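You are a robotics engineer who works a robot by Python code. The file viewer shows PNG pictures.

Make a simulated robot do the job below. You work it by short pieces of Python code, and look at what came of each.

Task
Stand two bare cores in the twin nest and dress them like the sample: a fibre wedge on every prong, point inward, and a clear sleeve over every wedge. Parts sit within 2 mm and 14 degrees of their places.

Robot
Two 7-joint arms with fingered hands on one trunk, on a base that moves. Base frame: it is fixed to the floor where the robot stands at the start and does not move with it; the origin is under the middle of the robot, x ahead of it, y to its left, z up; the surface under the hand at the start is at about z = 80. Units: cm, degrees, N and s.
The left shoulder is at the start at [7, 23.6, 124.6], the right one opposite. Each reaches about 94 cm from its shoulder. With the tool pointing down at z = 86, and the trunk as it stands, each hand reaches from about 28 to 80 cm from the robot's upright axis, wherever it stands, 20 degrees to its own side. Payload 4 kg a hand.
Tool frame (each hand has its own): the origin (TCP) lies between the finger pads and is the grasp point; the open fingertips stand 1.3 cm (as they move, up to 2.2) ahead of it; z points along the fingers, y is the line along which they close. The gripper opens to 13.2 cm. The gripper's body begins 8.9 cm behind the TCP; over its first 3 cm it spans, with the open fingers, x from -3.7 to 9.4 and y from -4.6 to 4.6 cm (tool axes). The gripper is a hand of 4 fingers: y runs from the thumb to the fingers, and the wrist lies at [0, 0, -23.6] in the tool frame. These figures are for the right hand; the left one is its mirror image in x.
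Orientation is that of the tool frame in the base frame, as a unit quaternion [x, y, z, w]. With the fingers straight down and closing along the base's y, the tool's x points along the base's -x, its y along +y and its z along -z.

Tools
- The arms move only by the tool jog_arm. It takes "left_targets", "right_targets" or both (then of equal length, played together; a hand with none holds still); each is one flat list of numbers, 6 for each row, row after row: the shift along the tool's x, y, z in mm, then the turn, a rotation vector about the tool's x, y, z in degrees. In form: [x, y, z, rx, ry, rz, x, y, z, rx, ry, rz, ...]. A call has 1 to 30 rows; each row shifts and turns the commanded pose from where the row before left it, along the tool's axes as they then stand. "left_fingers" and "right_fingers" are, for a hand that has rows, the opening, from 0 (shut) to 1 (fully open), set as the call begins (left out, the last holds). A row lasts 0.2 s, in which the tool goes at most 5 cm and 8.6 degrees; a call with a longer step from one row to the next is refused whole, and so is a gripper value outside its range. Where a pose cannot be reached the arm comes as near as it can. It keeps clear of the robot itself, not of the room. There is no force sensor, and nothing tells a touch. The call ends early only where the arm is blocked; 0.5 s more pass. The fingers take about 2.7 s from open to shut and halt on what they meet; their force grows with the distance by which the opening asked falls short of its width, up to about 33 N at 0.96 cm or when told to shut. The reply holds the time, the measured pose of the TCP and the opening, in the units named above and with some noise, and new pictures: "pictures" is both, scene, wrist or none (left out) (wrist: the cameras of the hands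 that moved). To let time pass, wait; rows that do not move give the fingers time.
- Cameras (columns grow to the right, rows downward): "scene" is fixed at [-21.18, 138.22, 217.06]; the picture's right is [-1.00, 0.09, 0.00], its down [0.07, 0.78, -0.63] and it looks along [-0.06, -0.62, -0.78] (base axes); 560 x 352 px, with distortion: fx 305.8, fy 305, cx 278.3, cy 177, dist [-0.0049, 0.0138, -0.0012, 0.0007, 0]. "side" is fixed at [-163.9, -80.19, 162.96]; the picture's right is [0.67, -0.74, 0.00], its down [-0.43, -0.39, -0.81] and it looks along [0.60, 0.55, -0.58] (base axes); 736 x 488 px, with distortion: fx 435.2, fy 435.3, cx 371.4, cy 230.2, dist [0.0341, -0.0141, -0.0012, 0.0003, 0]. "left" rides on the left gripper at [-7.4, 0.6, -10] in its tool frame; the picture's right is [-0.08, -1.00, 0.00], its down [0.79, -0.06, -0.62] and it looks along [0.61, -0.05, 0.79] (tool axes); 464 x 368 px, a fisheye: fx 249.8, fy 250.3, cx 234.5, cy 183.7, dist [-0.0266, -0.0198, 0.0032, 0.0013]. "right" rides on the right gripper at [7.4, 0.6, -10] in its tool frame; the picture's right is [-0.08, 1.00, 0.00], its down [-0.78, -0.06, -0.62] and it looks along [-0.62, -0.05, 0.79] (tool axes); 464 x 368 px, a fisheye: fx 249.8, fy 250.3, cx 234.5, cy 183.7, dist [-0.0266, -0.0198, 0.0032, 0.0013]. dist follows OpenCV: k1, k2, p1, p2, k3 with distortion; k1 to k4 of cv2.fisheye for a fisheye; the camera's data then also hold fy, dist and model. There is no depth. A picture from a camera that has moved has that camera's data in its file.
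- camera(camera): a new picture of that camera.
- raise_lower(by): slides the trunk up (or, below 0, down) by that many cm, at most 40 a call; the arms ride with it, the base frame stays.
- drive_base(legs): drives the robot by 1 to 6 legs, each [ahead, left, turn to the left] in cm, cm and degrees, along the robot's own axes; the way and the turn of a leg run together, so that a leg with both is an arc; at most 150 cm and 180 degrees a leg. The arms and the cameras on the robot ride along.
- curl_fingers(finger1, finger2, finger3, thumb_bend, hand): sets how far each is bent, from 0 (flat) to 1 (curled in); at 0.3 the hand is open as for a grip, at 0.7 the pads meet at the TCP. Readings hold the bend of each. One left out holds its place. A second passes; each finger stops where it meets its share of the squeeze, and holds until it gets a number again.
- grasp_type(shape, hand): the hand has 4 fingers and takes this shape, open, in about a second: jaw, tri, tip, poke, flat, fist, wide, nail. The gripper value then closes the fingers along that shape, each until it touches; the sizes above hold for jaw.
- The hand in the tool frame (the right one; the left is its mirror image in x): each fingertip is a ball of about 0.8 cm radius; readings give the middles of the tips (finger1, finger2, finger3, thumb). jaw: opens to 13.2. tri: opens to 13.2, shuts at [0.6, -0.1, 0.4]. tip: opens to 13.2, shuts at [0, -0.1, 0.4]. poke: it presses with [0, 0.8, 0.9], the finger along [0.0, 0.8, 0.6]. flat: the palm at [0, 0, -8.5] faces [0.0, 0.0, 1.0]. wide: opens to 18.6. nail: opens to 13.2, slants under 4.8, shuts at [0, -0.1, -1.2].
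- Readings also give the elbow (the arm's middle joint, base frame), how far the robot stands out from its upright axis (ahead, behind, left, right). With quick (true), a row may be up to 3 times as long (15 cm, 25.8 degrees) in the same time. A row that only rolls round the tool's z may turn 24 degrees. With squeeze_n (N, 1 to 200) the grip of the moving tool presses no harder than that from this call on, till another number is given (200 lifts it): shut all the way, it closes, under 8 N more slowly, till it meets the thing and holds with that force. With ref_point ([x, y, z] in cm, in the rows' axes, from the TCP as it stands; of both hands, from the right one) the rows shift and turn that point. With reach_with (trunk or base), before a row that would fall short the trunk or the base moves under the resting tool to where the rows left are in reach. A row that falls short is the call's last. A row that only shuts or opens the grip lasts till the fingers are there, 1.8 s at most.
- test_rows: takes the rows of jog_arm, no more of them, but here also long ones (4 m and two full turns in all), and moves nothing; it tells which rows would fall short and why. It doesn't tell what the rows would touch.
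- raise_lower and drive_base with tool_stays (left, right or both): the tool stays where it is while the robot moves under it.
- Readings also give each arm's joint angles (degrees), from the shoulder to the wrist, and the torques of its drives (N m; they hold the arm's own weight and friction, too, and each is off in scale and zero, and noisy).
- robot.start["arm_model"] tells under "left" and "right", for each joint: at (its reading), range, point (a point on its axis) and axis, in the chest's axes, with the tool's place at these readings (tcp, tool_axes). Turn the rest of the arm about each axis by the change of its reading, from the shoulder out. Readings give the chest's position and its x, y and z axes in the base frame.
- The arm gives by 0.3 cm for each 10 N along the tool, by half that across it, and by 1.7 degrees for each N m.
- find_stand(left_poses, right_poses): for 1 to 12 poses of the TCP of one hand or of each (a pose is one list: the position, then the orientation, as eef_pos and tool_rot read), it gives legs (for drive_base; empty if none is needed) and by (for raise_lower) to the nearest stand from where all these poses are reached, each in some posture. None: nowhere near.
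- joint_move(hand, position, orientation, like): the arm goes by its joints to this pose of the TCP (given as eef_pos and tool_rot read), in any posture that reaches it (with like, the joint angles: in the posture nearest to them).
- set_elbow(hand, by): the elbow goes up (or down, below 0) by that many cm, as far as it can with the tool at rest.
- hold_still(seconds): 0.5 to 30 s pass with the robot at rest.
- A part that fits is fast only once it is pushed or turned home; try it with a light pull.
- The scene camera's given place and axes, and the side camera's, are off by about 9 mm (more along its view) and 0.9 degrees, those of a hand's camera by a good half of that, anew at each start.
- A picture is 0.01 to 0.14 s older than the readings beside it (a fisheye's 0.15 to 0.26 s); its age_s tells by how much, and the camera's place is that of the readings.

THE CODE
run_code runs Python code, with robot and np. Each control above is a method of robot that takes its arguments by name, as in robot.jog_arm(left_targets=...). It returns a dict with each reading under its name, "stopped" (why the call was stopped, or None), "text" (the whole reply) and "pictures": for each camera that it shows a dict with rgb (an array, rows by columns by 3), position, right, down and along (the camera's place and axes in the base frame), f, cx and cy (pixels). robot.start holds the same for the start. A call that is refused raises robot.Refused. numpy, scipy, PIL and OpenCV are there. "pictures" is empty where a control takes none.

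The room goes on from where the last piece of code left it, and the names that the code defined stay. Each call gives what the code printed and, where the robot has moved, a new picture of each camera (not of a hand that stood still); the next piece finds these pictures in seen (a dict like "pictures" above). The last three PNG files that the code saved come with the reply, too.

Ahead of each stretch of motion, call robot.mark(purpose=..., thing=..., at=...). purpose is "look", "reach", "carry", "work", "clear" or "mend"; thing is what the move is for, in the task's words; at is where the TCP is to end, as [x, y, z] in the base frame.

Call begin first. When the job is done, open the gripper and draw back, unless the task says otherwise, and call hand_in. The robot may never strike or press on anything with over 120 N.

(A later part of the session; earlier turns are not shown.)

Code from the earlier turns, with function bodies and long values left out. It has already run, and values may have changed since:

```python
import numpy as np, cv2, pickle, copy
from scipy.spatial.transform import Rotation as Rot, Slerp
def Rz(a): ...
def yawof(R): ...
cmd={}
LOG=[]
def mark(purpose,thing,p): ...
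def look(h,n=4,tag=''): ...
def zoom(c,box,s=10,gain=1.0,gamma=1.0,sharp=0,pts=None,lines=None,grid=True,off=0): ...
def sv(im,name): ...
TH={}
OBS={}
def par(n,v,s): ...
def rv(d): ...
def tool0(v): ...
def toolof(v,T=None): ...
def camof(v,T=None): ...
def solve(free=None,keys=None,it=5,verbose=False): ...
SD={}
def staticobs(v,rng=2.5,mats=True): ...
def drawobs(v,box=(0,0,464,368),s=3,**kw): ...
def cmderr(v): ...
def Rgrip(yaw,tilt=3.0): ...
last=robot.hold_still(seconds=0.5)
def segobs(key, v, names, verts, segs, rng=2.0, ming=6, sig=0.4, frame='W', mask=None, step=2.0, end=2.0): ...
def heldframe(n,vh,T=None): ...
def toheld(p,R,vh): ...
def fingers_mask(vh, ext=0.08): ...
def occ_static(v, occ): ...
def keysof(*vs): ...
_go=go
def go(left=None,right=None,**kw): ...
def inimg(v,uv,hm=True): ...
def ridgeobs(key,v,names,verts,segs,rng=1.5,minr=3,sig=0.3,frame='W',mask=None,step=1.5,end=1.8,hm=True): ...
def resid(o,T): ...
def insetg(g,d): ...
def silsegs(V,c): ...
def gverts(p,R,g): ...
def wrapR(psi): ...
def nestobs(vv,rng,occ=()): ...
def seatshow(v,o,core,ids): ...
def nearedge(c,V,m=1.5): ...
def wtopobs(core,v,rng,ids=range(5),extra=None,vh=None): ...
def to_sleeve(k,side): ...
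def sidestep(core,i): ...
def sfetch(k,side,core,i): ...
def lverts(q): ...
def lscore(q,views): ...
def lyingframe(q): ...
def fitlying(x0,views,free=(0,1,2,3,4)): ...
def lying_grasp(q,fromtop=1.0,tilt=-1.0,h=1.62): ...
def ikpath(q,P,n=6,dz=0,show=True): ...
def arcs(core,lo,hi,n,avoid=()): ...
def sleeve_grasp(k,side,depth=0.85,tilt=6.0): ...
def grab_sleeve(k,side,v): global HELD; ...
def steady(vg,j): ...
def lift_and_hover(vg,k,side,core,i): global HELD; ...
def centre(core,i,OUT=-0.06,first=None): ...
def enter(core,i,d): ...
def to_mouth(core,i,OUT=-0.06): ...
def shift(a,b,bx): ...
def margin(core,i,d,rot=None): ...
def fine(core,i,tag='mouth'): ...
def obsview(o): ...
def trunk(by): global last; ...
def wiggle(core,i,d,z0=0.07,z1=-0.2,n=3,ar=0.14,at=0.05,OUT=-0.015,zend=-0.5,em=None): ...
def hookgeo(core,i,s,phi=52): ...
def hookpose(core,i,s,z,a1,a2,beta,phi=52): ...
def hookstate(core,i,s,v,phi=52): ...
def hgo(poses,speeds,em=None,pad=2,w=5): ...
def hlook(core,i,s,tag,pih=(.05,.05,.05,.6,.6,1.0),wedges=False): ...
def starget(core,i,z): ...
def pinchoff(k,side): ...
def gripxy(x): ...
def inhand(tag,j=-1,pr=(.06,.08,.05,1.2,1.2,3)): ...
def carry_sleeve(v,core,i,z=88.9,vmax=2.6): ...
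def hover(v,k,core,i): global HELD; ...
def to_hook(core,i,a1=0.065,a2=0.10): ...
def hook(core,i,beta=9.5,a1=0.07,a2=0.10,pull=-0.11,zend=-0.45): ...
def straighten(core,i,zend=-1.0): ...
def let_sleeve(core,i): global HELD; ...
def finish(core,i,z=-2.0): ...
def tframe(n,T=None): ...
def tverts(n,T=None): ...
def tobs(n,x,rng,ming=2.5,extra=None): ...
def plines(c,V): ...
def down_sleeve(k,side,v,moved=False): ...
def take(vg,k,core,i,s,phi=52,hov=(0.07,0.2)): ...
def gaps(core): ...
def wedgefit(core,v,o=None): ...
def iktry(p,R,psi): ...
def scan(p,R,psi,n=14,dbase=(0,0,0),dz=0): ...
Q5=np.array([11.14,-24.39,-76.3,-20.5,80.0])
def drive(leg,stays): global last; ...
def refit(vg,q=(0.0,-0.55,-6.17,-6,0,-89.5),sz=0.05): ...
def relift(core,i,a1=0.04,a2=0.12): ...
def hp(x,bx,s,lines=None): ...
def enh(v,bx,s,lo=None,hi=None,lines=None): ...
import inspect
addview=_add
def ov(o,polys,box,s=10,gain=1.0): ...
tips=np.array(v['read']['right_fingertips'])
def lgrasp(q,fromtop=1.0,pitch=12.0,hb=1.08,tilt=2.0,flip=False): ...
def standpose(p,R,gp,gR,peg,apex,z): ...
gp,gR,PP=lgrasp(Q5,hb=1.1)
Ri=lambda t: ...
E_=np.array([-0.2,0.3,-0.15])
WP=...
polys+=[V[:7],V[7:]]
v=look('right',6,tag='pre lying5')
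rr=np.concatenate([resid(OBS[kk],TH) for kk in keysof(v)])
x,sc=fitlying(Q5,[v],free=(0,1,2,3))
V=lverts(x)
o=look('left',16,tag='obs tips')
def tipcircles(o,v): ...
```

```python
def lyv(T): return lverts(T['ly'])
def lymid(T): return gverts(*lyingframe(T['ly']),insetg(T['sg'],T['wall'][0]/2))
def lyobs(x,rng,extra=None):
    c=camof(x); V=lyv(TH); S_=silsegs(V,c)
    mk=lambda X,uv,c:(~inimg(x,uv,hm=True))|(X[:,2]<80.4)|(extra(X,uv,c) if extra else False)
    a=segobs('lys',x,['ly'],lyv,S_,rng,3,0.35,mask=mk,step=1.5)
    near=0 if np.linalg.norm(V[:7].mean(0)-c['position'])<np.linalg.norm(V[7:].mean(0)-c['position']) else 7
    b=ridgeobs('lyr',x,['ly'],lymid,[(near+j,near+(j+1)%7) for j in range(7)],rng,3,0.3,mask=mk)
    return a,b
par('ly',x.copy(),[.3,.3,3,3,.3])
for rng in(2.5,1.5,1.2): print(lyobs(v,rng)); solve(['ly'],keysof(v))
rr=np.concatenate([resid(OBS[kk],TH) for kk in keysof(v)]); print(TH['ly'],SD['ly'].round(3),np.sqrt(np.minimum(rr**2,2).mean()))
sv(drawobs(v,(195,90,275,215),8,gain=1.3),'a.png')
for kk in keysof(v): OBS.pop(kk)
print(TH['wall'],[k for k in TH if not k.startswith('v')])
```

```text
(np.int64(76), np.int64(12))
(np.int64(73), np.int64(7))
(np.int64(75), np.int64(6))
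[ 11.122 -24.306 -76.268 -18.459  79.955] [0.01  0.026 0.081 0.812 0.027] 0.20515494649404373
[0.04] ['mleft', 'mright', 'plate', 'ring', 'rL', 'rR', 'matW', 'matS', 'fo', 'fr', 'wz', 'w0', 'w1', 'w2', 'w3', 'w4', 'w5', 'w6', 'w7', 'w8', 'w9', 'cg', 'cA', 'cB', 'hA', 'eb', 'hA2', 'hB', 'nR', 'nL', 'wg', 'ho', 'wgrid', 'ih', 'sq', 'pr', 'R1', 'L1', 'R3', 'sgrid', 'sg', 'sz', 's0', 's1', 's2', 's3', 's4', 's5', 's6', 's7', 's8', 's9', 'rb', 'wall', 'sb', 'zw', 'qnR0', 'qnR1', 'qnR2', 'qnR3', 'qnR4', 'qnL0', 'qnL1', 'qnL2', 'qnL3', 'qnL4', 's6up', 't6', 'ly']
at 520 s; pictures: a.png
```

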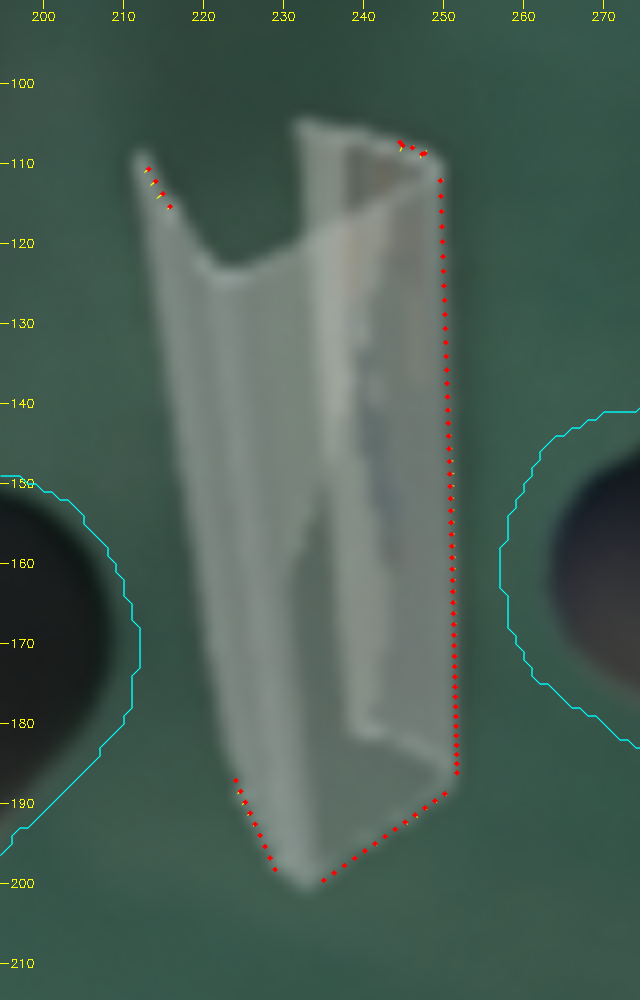

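```python
def lgrasp(q,fromtop=1.0,pitch=12.0,hb=1.08,tilt=0.0,flip=False,ymid=0.08):
    p,R=lyingframe(q); V=lverts(q); ax=R[:,2]; sd=Rz(q[2])[:,1]; s=lambda X:(X-p)@sd; Vc=V[:7]; z0=q[4]
    iC=max((2,6),key=lambda i:Vc[i][2]); iB=8-iC; iA=min((0,1),key=lambda i:s(Vc[i]))
    A=np.array([s(Vc[iA]),Vc[iA][2]-z0]); B=np.array([s(Vc[iB]),Vc[iB][2]-z0]); C=np.array([s(Vc[iC]),Vc[iC][2]-z0])
    t=(A-B)/np.linalg.norm(A-B); n=np.array([-t[1],t[0]]); yT=B[0]+(0.8-n[1]*(hb-B[1]))/n[0]; yF=C[0]+np.sqrt(0.64-(hb-C[1])**2)
    L=TH['sg'][4]; P=p+ax*(L-fromtop if flip else fromtop)+sd*(yT+yF)/2; P[2]=z0+hb
    gR=Rgrip(wrapR(q[2]+(180 if flip else 0)),tilt)@rv([0,-pitch,0])
    print('   tip centres %.2f apart; corner %.2f high'%(yF-yT,C[1])); return P-gR@np.array([0.02,ymid,0.42]),gR,P
def lymeasure(tag,prev=None,rngs=(4,2.5,1.5,1.2),box=(195,90,275,240)):
    """hand view against the lying sleeve (held fixed)"""
    x=look('right',6,tag=tag); addview(x,0.15,0.12); vn='v%d'%x['id']
    for rng in rngs:
        c=camof(x); V=lyv(TH); mk=lambda X,uv,c:(~inimg(x,uv,hm=True))|(X[:,2]<80.4)
        segobs('lys',x,['ly'],lyv,silsegs(V,c),rng,3,0.35,mask=mk,step=1.5); staticobs(x,min(rng,3)); occ_static(x,[V]); solve([vn],keysof(x))
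    rr=np.concatenate([resid(OBS[kk],TH) for kk in keysof(x)]); print(tag,len(rr),'rms %.2f'%np.sqrt(np.minimum(rr**2,2).mean()),TH[vn],SD[vn].round(2),'cmderr',*cmderr(x))
    sv(drawobs(x,box,6,gain=1.3,sharp=1),'a.png')
    for kk in keysof(x): OBS.pop(kk)
    return x
Q5=TH['ly'].copy(); Q5[3]=-19.3; Q5[4]=79.955; TH['ly'][:]=TH['ly']
gp,gR,PP=lgrasp(Q5); e,er=cmderr(v); e=np.array([e[0],e[1],-0.15]); gRc=rv(-0.7*er)@gR
tq0=last['right_joint torques']
go(right=[(gp-e+[0,0,1.0],gRc,0.9),(gp-e+[0,0,0.25],gRc,0.4),(gp-e+[0,0,0.04],gRc,0.2)],ease=False,pad=2)
v=lymeasure('at lying5'); pt,Rt=toolof(v); print('pinch centre in the tool frame',(PP-pt)@Rt,'tips',[(pt+Rt@t_).round(2) for t_ in np.array(v['read']['right_fingertips'])],tq0,last['right_joint torques'])
```

```text
tip centres 3.40 apart; corner 0.75 high
right t 522.0 at [ 11.14 -21.67  81.58] yaw -76.3 err [ 0.03  0.44 -0.06] [ 0.44 -0.05  0.23] grip 2.76 q [90.7, 7.6, -126.8, 50.4, -67.1, 12.8, 122.3]
at lying5 86 rms 0.28 [-0.225 -0.001  0.018  0.044 -0.081  0.116] [0.01 0.03 0.02 0.09 0.08 0.07] cmderr [-0.263  0.328 -0.124] [ 0.339 -0.233  0.41 ]
pinch centre in the tool frame [-0.06  -0.075  0.505] tips [array([ 19.55, -17.19,  81.67]), array([ 12.89, -21.37,  80.97]), array([ 21.37, -21.23,  83.19]), array([  8.72, -22.36,  81.24])] [34.63, 0.64, 5.25, -3.38, -0.05, -0.21, 0.09] [35.82, 0.14, 4.52, -3.27, -0.25, -0.14, 0.08]
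at 522 s; pictures: scene, right, side, a.png
```

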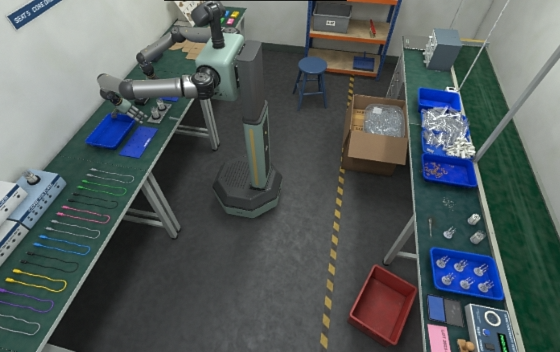

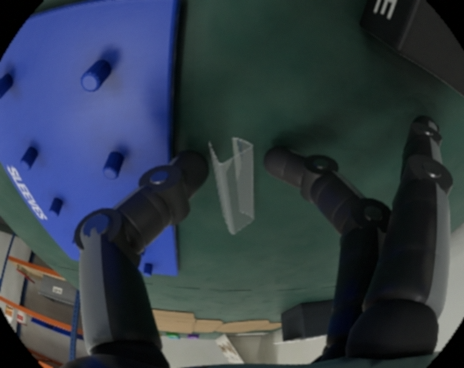

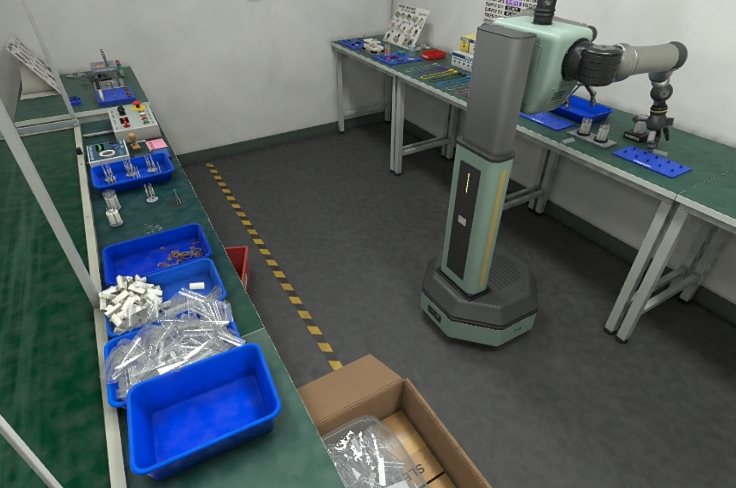

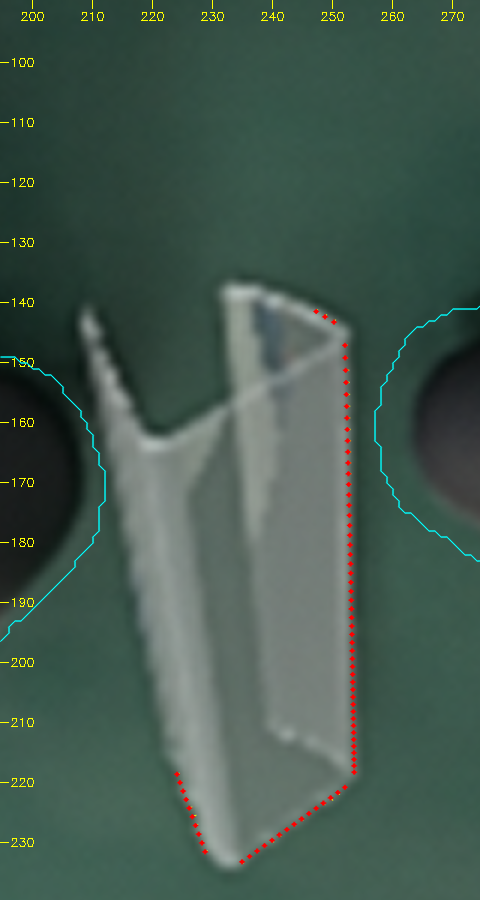

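```python
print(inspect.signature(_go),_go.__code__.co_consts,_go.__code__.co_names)
import dis
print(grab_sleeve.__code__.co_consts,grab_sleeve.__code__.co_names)
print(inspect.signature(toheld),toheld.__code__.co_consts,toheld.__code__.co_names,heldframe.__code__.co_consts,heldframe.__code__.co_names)
dis.dis(heldframe)
```

```text
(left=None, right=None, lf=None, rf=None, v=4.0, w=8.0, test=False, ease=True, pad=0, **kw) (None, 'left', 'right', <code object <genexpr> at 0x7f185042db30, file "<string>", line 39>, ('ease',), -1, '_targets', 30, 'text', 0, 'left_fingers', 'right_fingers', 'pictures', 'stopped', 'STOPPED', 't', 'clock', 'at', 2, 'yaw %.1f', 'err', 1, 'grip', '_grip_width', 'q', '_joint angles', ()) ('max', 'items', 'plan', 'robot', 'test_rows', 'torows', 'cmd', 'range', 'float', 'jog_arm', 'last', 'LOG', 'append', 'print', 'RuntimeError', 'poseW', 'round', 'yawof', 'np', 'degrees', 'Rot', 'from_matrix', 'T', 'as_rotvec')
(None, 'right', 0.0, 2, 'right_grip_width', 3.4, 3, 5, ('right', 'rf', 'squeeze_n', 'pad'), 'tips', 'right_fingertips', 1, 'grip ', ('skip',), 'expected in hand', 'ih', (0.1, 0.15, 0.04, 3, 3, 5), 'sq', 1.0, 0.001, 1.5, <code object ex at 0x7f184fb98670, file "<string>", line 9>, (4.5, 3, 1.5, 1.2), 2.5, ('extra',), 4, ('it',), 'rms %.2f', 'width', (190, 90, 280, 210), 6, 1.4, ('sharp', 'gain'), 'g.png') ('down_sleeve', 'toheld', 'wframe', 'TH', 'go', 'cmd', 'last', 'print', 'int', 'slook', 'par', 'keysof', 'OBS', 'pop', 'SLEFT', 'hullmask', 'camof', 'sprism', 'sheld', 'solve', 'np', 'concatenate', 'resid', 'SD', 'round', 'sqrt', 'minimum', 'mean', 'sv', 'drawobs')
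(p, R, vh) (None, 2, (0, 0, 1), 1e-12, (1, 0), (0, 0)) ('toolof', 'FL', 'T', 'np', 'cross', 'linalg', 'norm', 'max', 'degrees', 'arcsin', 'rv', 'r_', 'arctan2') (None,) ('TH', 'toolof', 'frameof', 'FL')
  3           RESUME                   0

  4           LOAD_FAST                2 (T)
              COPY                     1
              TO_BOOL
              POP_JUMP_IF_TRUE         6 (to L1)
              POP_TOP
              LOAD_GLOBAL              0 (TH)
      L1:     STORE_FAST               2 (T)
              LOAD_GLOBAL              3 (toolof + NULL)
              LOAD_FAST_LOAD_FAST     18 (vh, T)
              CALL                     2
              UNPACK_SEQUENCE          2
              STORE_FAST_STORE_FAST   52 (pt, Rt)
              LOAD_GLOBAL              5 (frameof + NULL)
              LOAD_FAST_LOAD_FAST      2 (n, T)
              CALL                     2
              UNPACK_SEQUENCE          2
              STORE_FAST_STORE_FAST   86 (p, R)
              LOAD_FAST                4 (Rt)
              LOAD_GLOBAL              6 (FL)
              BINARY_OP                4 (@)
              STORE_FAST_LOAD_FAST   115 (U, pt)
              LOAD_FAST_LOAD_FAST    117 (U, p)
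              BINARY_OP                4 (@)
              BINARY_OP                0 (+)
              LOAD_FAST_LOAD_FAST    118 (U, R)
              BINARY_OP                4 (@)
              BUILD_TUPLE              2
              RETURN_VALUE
at 522 s; pictures: none, as the robot has not moved
```

```python
p0,R0=cmd['right']; st=Rt@(np.array([0.0,-0.075,0.505])-[0,0.07,0.45]); print(st)
go(right=[(p0+st,R0,0.3)],ease=False,pad=2)
v=lymeasure('at lying5 b'); pt,Rt=toolof(v); dl=(PP-pt)@Rt; print('pinch centre in the tool frame',dl,last['right_joint torques'])
assert abs(dl[1]-0.05)<0.2 and abs(dl[2]-0.44)<0.12
go(right=[cmd['right']],rf=0.0,squeeze_n=2,pad=3)
vg=look('right',6,tag='grip lying5'); addview(vg); po_,Ro_=toolof(v); p0_,R0_=tool0(vg); par('v%d'%vg['id'],np.r_[po_-p0_,Rot.from_matrix(Ro_@R0_.T).as_rotvec(degrees=True)],[.02]*3+[.04]*3)
print(vg['read']['right_fingertips'],last['right_grip_width']); V=lyv(TH)
sv(ov(vg,[V[:7],V[7:]]+[V[[j,j+7]] for j in(0,1,2,6)],(190,120,280,250),6,1.4),'g.png')
```

```text
[-0.138 -0.046 -0.054]
right t 522.8 at [ 10.93 -21.69  81.59] yaw -76.3 err [-0.04  0.46  0.  ] [ 0.44 -0.05  0.23] grip 2.68 q [90.8, 7.9, -126.5, 51.3, -67.2, 12.3, 122.7]
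at lying5 b 86 rms 0.18 [-0.17  -0.078 -0.024  0.055 -0.093 -0.025] [0.01 0.03 0.02 0.08 0.08 0.06] cmderr [-0.322  0.429 -0.141] [ 0.286 -0.258  0.27 ]
pinch centre in the tool frame [-0.173  0.104  0.457] [33.94, -0.48, 4.34, -3.16, -0.52, 0.25, 0.03]
right t 524.6 at [ 10.94 -21.72  81.57] yaw -76.2 err [-0.04  0.43 -0.02] [0.33 0.02 0.38] grip 1.58 q [90.7, 7.7, -126.6, 50.8, -67.3, 12.5, 122.5]
[[2.28, 9.61, -0.72], [-0.03, 1.5, 0.47], [-2.36, 9.47, -0.62], [0.03, -1.7, 0.29]] 1.58
at 525 s; pictures: scene, right, side, a.png, g.png
```

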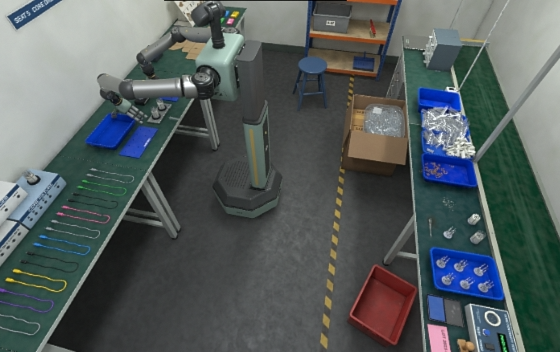

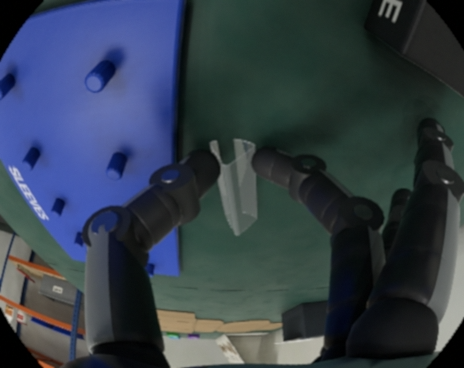

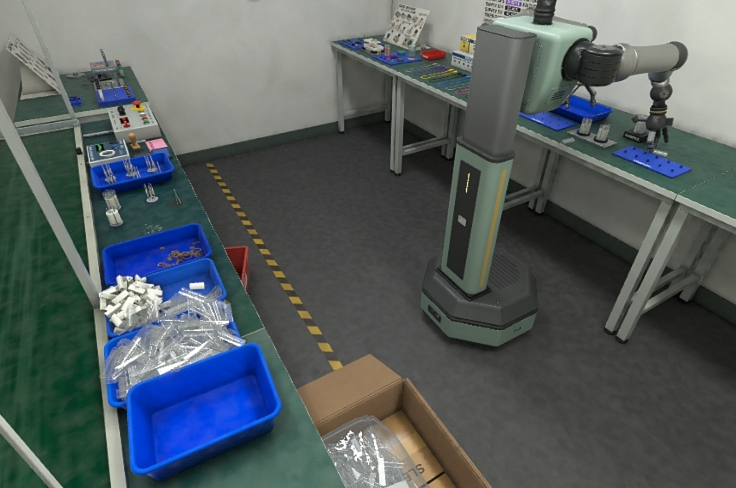

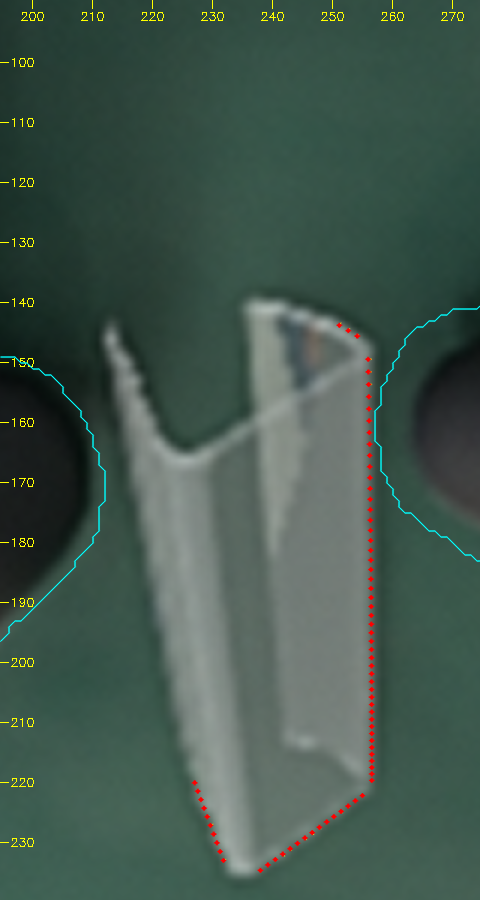

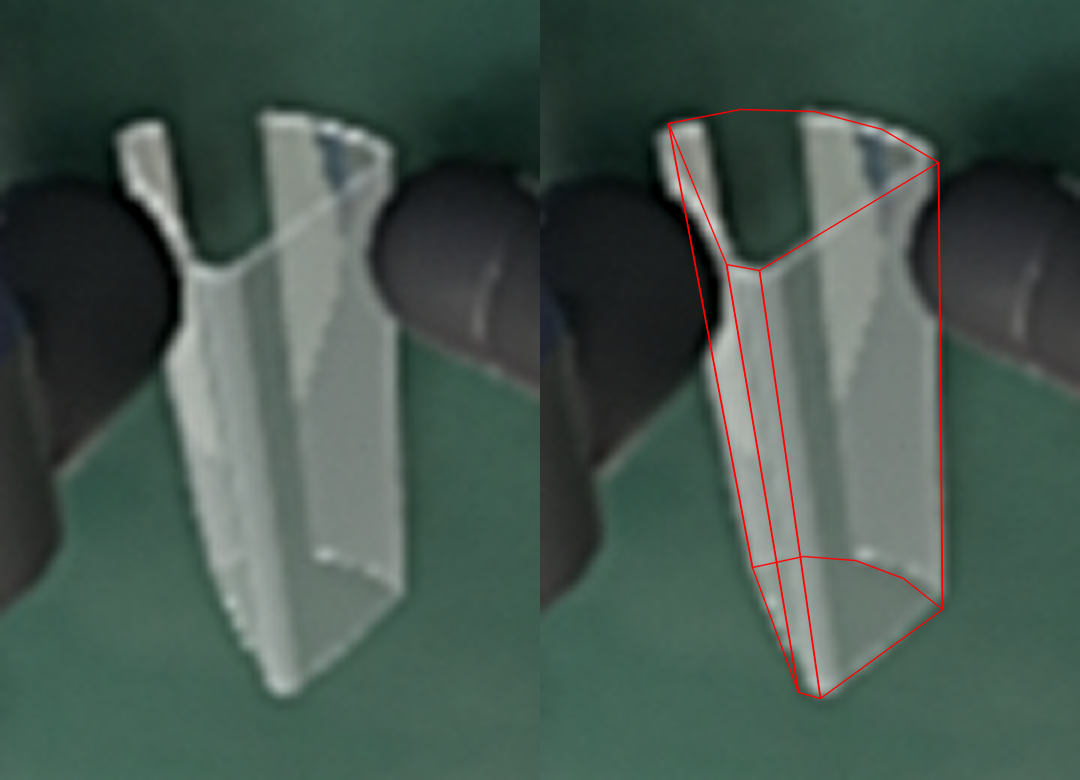

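```python
def lyobs2(x,rng):
    c=camof(x); V=lyv(TH); S_=silsegs(V,c); fm=fingers_mask(x,0.15)
    mk=lambda X,uv,c:(~inimg(x,uv,hm=True))|(X[:,2]<80.17)|fm(X,uv,c)
    a=segobs('lys',x,['ly'],lyv,S_,rng,3,0.35,mask=mk,step=1.5)
    near=0 if np.linalg.norm(V[:7].mean(0)-c['position'])<np.linalg.norm(V[7:].mean(0)-c['position']) else 7
    b=ridgeobs('lyr',x,['ly'],lymid,[(near+j,near+(j+1)%7) for j in(0,1,6)],rng,3,0.3,mask=mk)
    return a,b
LY0=TH['ly'].copy(); x0=LY0.copy(); x0[3]=-12; par('ly',x0,[.15,.1,2,8,.05])
for rng in(3,2,1.3): print(lyobs2(vg,rng)); solve(['ly'],keysof(vg))
rr=np.concatenate([resid(OBS[kk],TH) for kk in keysof(vg)]); print(TH['ly'],SD['ly'].round(3),np.sqrt(np.minimum(rr**2,2).mean()))
for kk in keysof(vg): OBS.pop(kk)
V=lyv(TH); sv(ov(vg,[V[:7],V[7:]]+[V[[j,j+7]] for j in(0,1,2,6)],(190,120,280,250),6,1.4),'g.png')
pt,Rt=toolof(vg); p,R=lyingframe(TH['ly']); sd=Rz(TH['ly'][2])[:,1]
print('section',np.c_[(V[:7]-pt)@sd,V[:7,2]-79.955].round(2).tolist())
print('tips',[(round((Rt@t_)@sd,2),round((pt+Rt@t_)[2]-79.955,2),round((pt+Rt@t_-p)@R[:,2],2)) for t_ in np.array(vg['read']['right_fingertips'])[[1,3]]])
o=look('left',16,tag='obs tips'); obsview(o); nestobs(o,1.5); solve(['v%d'%o['id']],keysof(o))
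for kk in keysof(o): OBS.pop(kk)
sv(ov(o,tipcircles(o,vg)+[V[:7],V[7:]],(295,205,345,250),12,1.0)[::-1,::-1],'c.png')
```

```text
(np.int64(60), np.int64(13))
(np.int64(57), np.int64(14))
(np.int64(58), np.int64(15))
[ 11.159 -24.424 -75.645 -12.711  79.848] [0.006 0.024 0.118 0.491 0.018] 0.48736236197292004
section [[-0.26, 1.7], [-0.51, 1.64], [-1.18, 0.03], [-0.59, -0.14], [0.01, -0.11], [0.58, 0.12], [1.04, 0.52]]
tips [(np.float64(1.5), np.float64(1.04), np.float64(0.76)), (np.float64(-1.7), np.float64(1.19), np.float64(0.63))]
at 525 s; pictures: g.png, c.png
```

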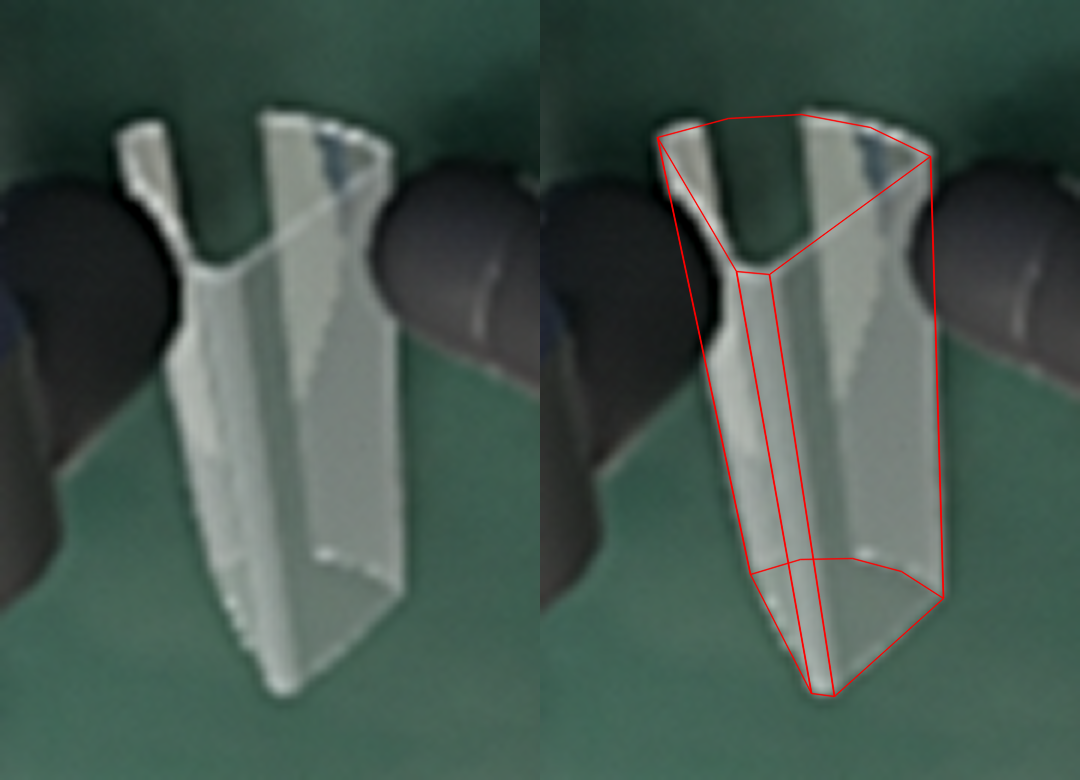

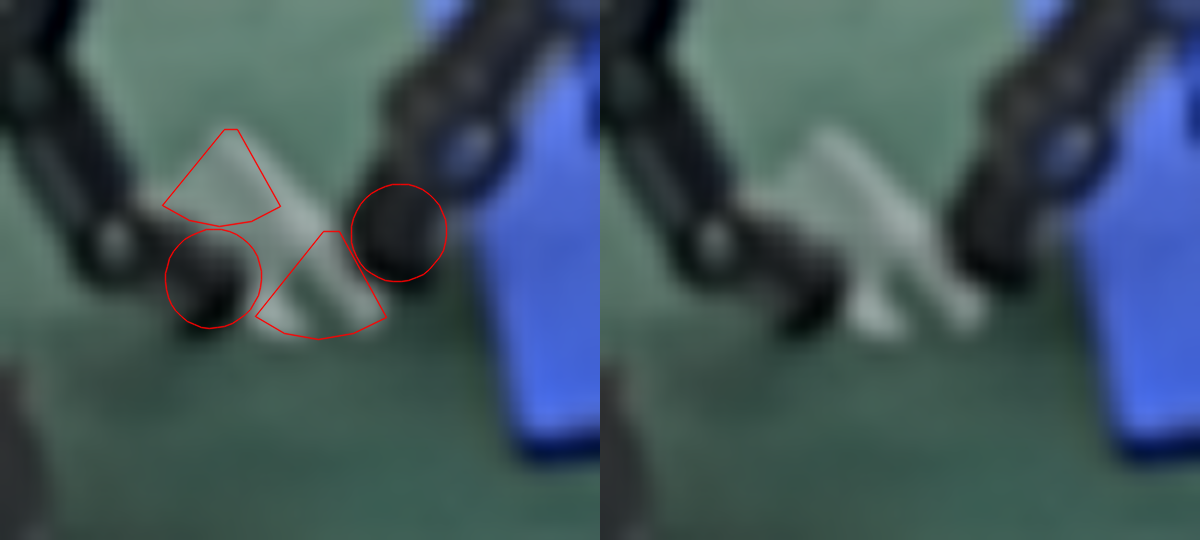

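```python
p0,R0=cmd['right']; mark('mend','clear sleeve',p0+[0,0,0.6])
go(right=[(p0+[0,0,0.65],R0,0.25)],ease=False,pad=1)
va=look('right',4,tag='lift a'); wa=last['right_grip_width']
robot.hold_still(seconds=1.2)
vb=look('right',4,tag='lift b'); print(wa,vb['read']['right_grip_width'],vb['read']['right_fingertips'])
bx=(190,120,280,250)
sv(np.hstack([zoom(camof(x) if False else x,bx,5,gain=1.4,sharp=1) for x in(vg,va,vb)]),'g.png')
```

```text
right t 525.9 at [ 10.99 -21.67  82.21] yaw -76.2 err [ 0.02  0.48 -0.03] [0.33 0.02 0.38] grip 0.53 q [91.5, 8.1, -126.2, 51.6, -67.9, 12.5, 122.5]
0.53 0.53 [[2.3, 10.28, -1.27], [-0.04, 1.02, 0.37], [-2.29, 10.2, -1.24], [0.04, -1.11, 0.34]]
at 527 s; pictures: scene, right, side, g.png
```

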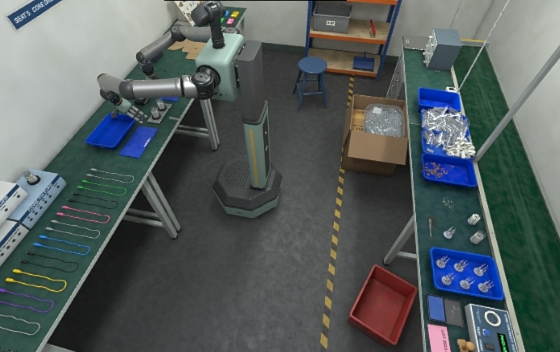

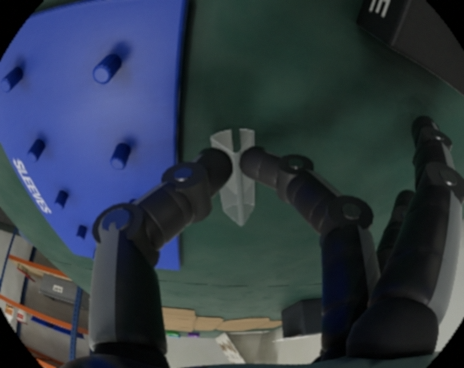

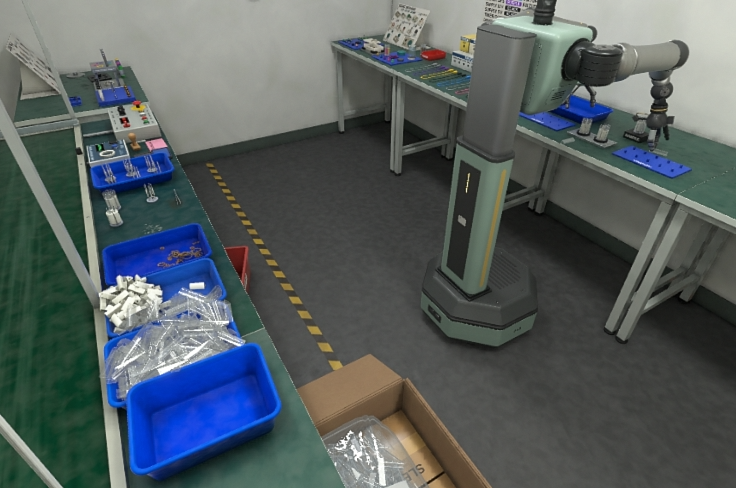

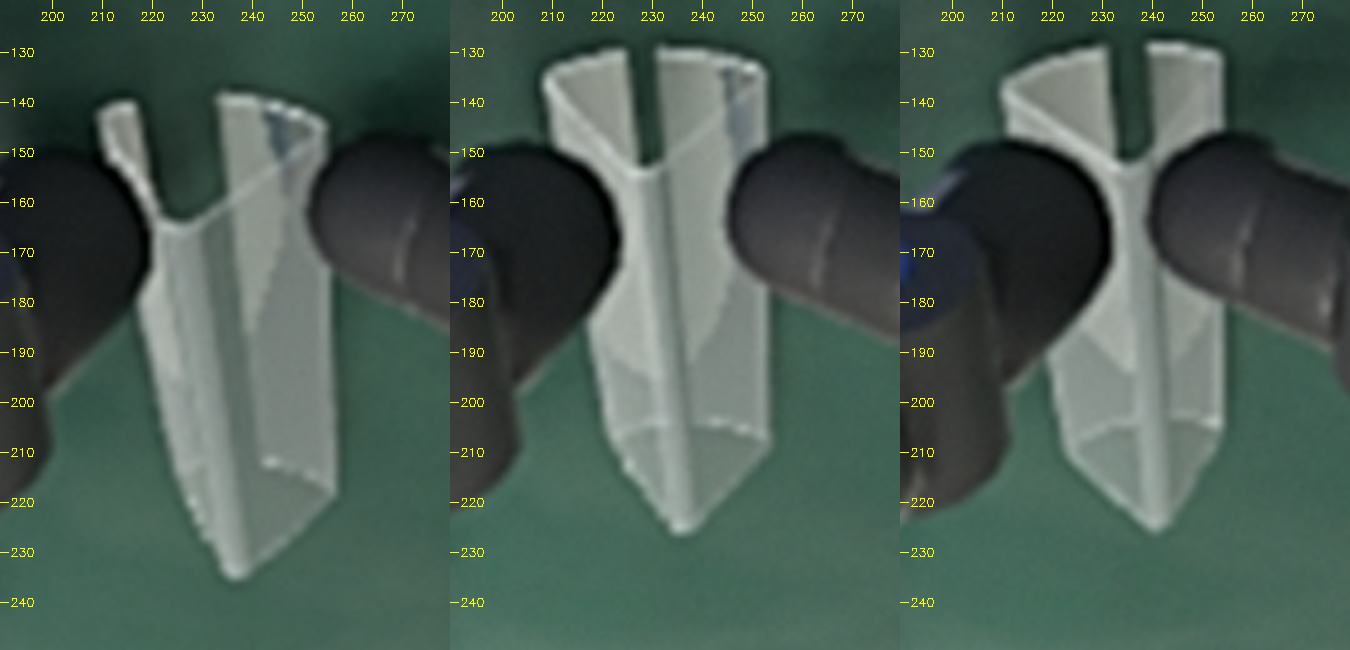

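```python
p0,R0=cmd['right']; mark('mend','clear sleeve',p0+[0,0,2.0])
go(right=[(p0+[0,0,0.1],R0,0.1),(p0+[0,0,2.0],R0,1.0)],rf=0.2,ease=False,pad=1)
r=robot.grasp_type(shape='nail',hand='right'); last=r; LOG.append(r); print(r['right_fingertips'],r['right_grip_width'])
go(right=[cmd['right']],rf=0.25)
v=look('right',8,tag='nail a'); print(v['read']['right_fingertips'],v['read']['right_grip_width'],[ (k,v['read'][k]) for k in v['read'] if 'bend' in k and 'right' in k])
sv(zoom(v,(170,90,310,230),7,gain=2.2,gamma=0.8,sharp=1),'g.png')
o=look('left',16,tag='obs tips'); obsview(o); nestobs(o,1.5); solve(['v%d'%o['id']],keysof(o))
for kk in keysof(o): OBS.pop(kk)
addview(v); A=ov(o,tipcircles(o,v),(290,215,350,270),11,1.0)[::-1,::-1]; sv((255*(A/255.)**0.7).astype(np.uint8),'c.png')
```

```text
right t 529.3 at [ 10.65 -21.78  84.29] yaw -76.2 err [-0.32  0.37  0.05] [0.33 0.02 0.38] grip 2.5 q [93.6, 9.4, -125.0, 54.3, -69.7, 12.2, 122.8]
[[2.29, 10.04, -0.92], [0.09, 7.32, 0.51], [-2.27, 10.25, -1.21], [-0.05, -7.07, 0.45]] 12.4
right t 532.7 at [ 10.63 -21.78  84.27] yaw -76.2 err [-0.34  0.38  0.03] [0.33 0.02 0.38] grip 4.15 q [93.6, 9.4, -125.0, 54.2, -69.7, 12.2, 122.8]
[[2.35, 10.24, -1.1], [0.11, 2.39, -1.11], [-2.32, 10.33, -1.27], [-0.02, -3.15, -1.17]] 4.15 [('right_bend', [0.02, 0.65, 0.0, 0.42])]
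at 533 s; pictures: scene, right, side, g.png, c.png
```

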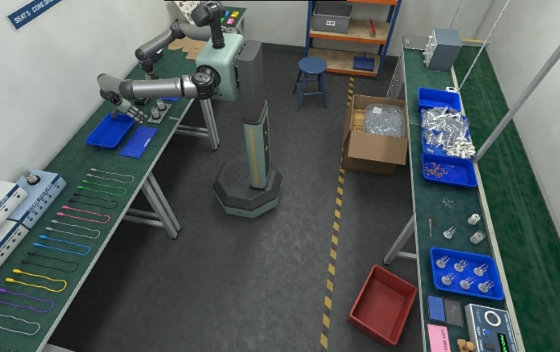

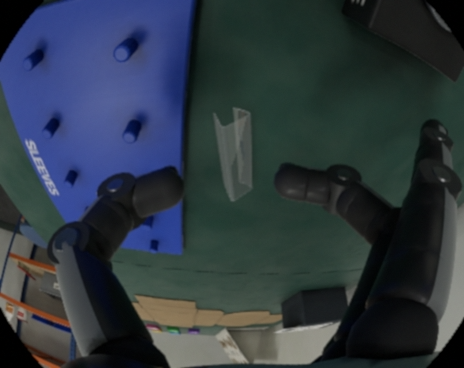

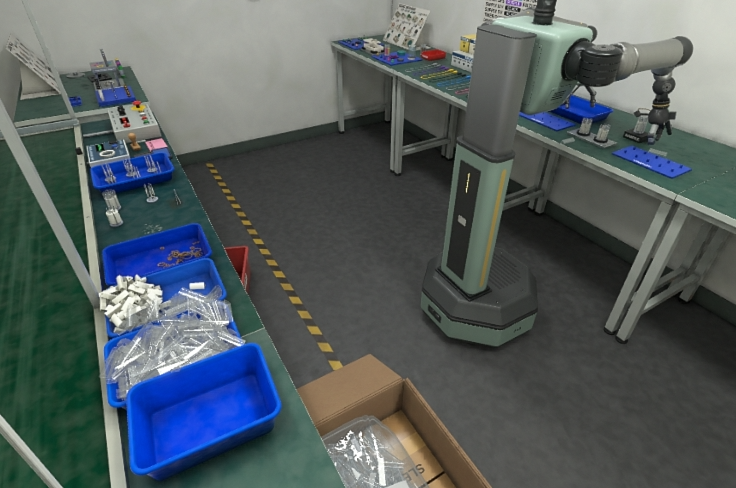

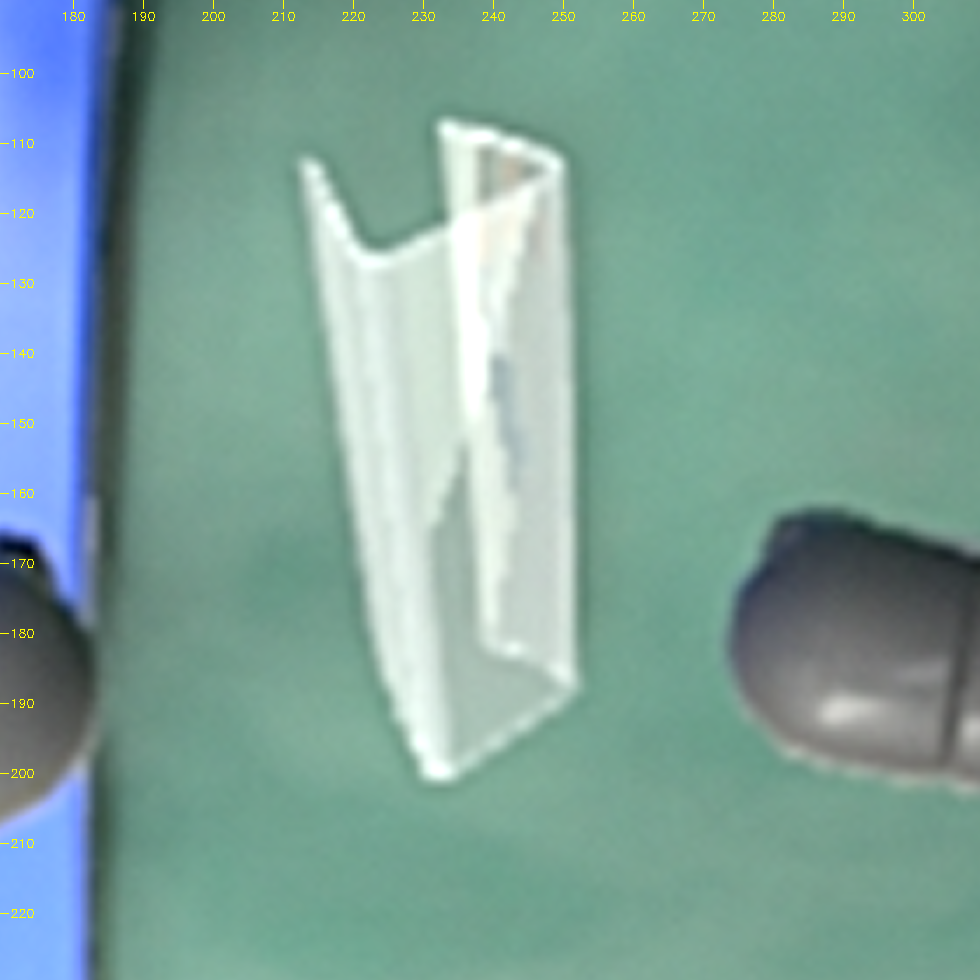

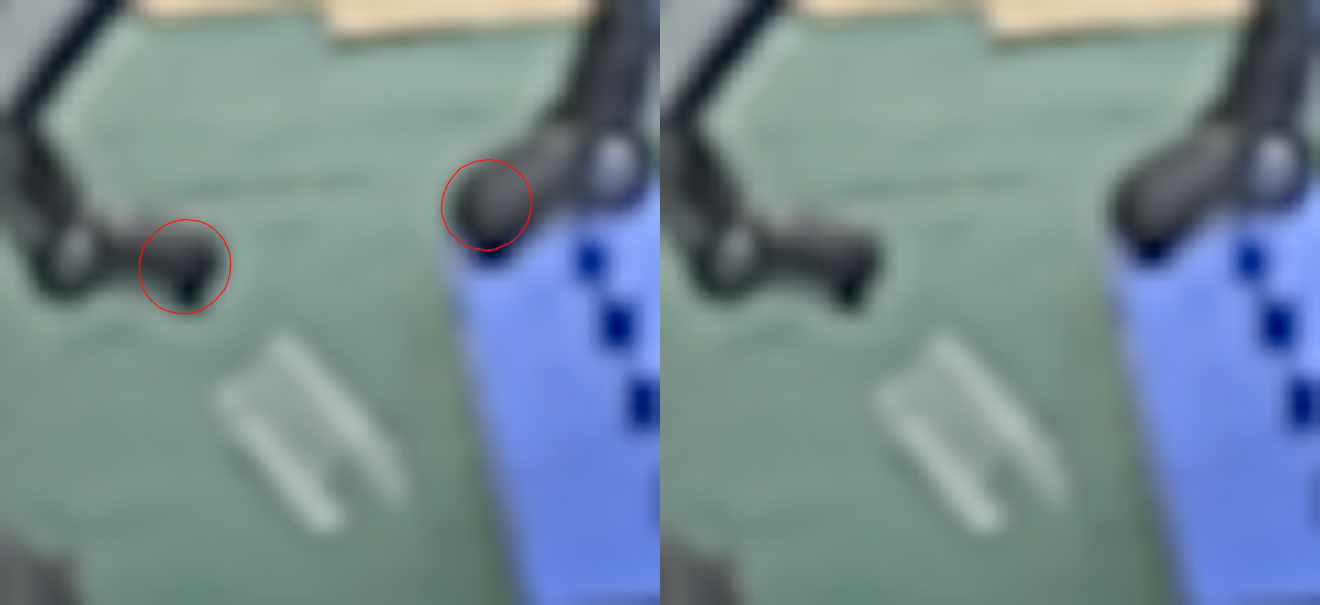

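```python
v=look('right',6,tag='lying5 again'); addview(v,0.2,0.15); par('v%d'%v['id'],np.array([-0.1,-0.03,0,0,0,0.]),[.1,.1,.06,.12,.12,.12])
for rng in(4,2): staticobs(v,rng); occ_static(v,[lverts(Q5)]); solve(['v%d'%v['id']],keysof(v))
for kk in keysof(v): OBS.pop(kk)
par('ly',LY0.copy(),[.3,.3,3,1.0,.04])
for rng in(4,2.5,1.5,1.2): n=lyobs(v,rng); solve(['ly'],keysof(v))
rr=np.concatenate([resid(OBS[kk],TH) for kk in keysof(v)]); print(n,TH['ly'],SD['ly'].round(3),np.sqrt(np.minimum(rr**2,2).mean()),cmderr(v))
for kk in keysof(v): OBS.pop(kk)
print('mat',TH['matS'],TH['sgrid'],'plate',TH['plate'])
def egrasp(q,pitch=6.0,hb=1.08,flip=False,tilt=0.0):
    p,R=lyingframe(q); L=TH['sg'][4]; I=p+R[:,2]*L/2-0.10*R[:,0]; P=I+R[:,0]*(q[4]+hb-I[2])/R[2,0]
    gR=Rgrip(wrapR(q[2]+(-90 if flip else 90)),tilt)@rv([0,-pitch,0]); return P-gR@np.array([0.0,-0.05,0.46]),gR,P
gp,gR,PP=egrasp(TH['ly']); print(gp,yawof(gR),gR[:,0],[(gp+gR@t_).round(2) for t_ in np.array([[2.3,10,-0.8],[-2.3,10,-0.8],[0,4.6,.46],[0,-4.7,.46]])])
pl=(np.array([-3.0,-24.8,82.2]),Rgrip(-90,0)@rv([0,-14,0]))
og=(np.array([-5.5,-24.8,81.9]),Rgrip(0,16)@rv([0,-18,0]))
ikpath(last['right_joint angles'],[cmd['right'],(gp+[0,0,2.5],gR),(gp,gR),(pl[0]+[0,0,3],pl[1]),pl,og],n=10)
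for H in(50,65,80,100):
    sR=Rgrip(H-180,0)@rv([0,72,0]); print(H,sR[:,2].round(2)); ikpath([100,30,-115,95,-68,10,50],[og,(np.array([-1.2,-25,89]),Slerp([0,1],Rot.from_matrix([og[1],sR]))(0.6).as_matrix()),(np.array([-1.2,-27.3,86.5]),sR)],n=12)
```

```text
(np.int64(69), np.int64(8)) [ 10.885 -24.5   -76.83  -18.449  79.823] [0.008 0.025 0.086 0.68  0.025] 0.3110691208447706 (array([-0.445,  0.253, -0.154]), array([0.301, 0.055, 0.375]))
mat [  0.994 -27.299  80.692   6.693  12.935  -0.266] [ -1.03 -17.35  -0.15] plate [ 0.106  0.19  81.121  4.162  9.901 -0.21 ]
[ 10.744 -24.482  81.36 ] 13.1704886294672 [-0.968 -0.227 -0.105] [array([  6.16, -15.29,  81.92]), array([ 10.61, -14.24,  82.4 ]), array([  9.74, -19.99,  80.9 ]), array([ 11.86, -29.05,  80.9 ])]
     [  90.   25. -113.   63.  -64.    8.   26.] 0.0
     [  86.   25. -110.   60.  -64.    6.   24.] 0.0
     [ 103.   24. -129.   95.  -69.    4.  157.] 0.0
     [  98.   24. -127.   92.  -69.    1.  156.] 0.0
     [ 62.  63. -83. 113. -53. -19.  41.] 0.0
50 [ 0.61  0.73 -0.31]
     [ 45.  69. -62. 100. -38.  21.  97.] 0.0
     [ 13.  70. -47. 100.  -4.  23. 142.] 0.0
65 [ 0.4   0.86 -0.31]
     [ 61.  66. -77.  92. -45.  29.  92.] 0.0
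     [ 24.  65. -48.  87. -26.  39. 130.] 0.0
80 [ 0.17  0.94 -0.31]
     [ 75.  60. -92.  84. -51.  38.  86.] 0.0
     [ 49.  60. -73.  72. -38.  56. 118.] 0.0
100 [-0.17  0.94 -0.31]
     [  88.   49. -109.   73.  -57.   49.   75.] 0.0
     [  74.   44. -115.   50.  -32.   84.  113.] 0.0
at 533 s; pictures: none, as the robot has not moved
```

```python
TH['ly'][4]=79.9; gp,gR,PP=egrasp(TH['ly'],pitch=5.0); E_=np.array([-0.35,0.28,-0.15])
mark('mend','clear sleeve',gp)
r=robot.grasp_type(shape='tip',hand='right'); last=r; LOG.append(r)
p0,R0=cmd['right']; S_=Slerp([0,1],Rot.from_matrix([R0,gR]))
go(right=[(np.r_[0.5*(p0[:2]+gp[:2]-E_[:2]),84.9],S_(0.5).as_matrix(),1.5),(gp-E_+[0,0,2.6],gR,1.0)],rf=0.58,pad=3)
v=look('right',6,tag='pre ends5'); addview(v,0.15,0.12)
for rng in(5,3,1.5): staticobs(v,rng); occ_static(v,[lyv(TH)]); solve(['v%d'%v['id']],keysof(v))
rr=np.concatenate([resid(OBS[kk],TH) for kk in keysof(v)]); print(len(rr),np.sqrt(np.minimum(rr**2,2).mean()),TH['v%d'%v['id']],SD['v%d'%v['id']].round(2),cmderr(v))
for kk in keysof(v): OBS.pop(kk)
V=lyv(TH); print(v['read']['right_fingertips'],v['read']['right_grip_width'])
A=ov(v,[V[:7],V[7:]]+[V[[j,j+7]] for j in(0,1,2,6)],(130,100,350,200),5,1.5); h_=A.shape[1]//2; sv(np.vstack([A[:,:h_],A[:,h_:]]),'a.png')
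```

```text
right t 537.3 at [ 10.91 -24.38  84.22] yaw 13.6 err [-0.19  0.38  0.03] [0.14 0.11 0.45] grip 7.76 q [95.0, 22.4, -123.8, 63.4, -58.1, 15.5, 31.0]
20 0.05052785081410621 [-0.082 -0.063 -0.042 -0.005  0.01  -0.023] [0.01 0.04 0.03 0.11 0.11 0.06] (array([-0.284,  0.269, -0.095]), array([0.301, 0.045, 0.443]))
[[2.28, 10.2, -1.15], [0.03, 4.51, 0.49], [-2.31, 10.26, -1.21], [0.01, -4.85, 0.43]] 7.76
at 537 s; pictures: scene, right, side, a.png
```

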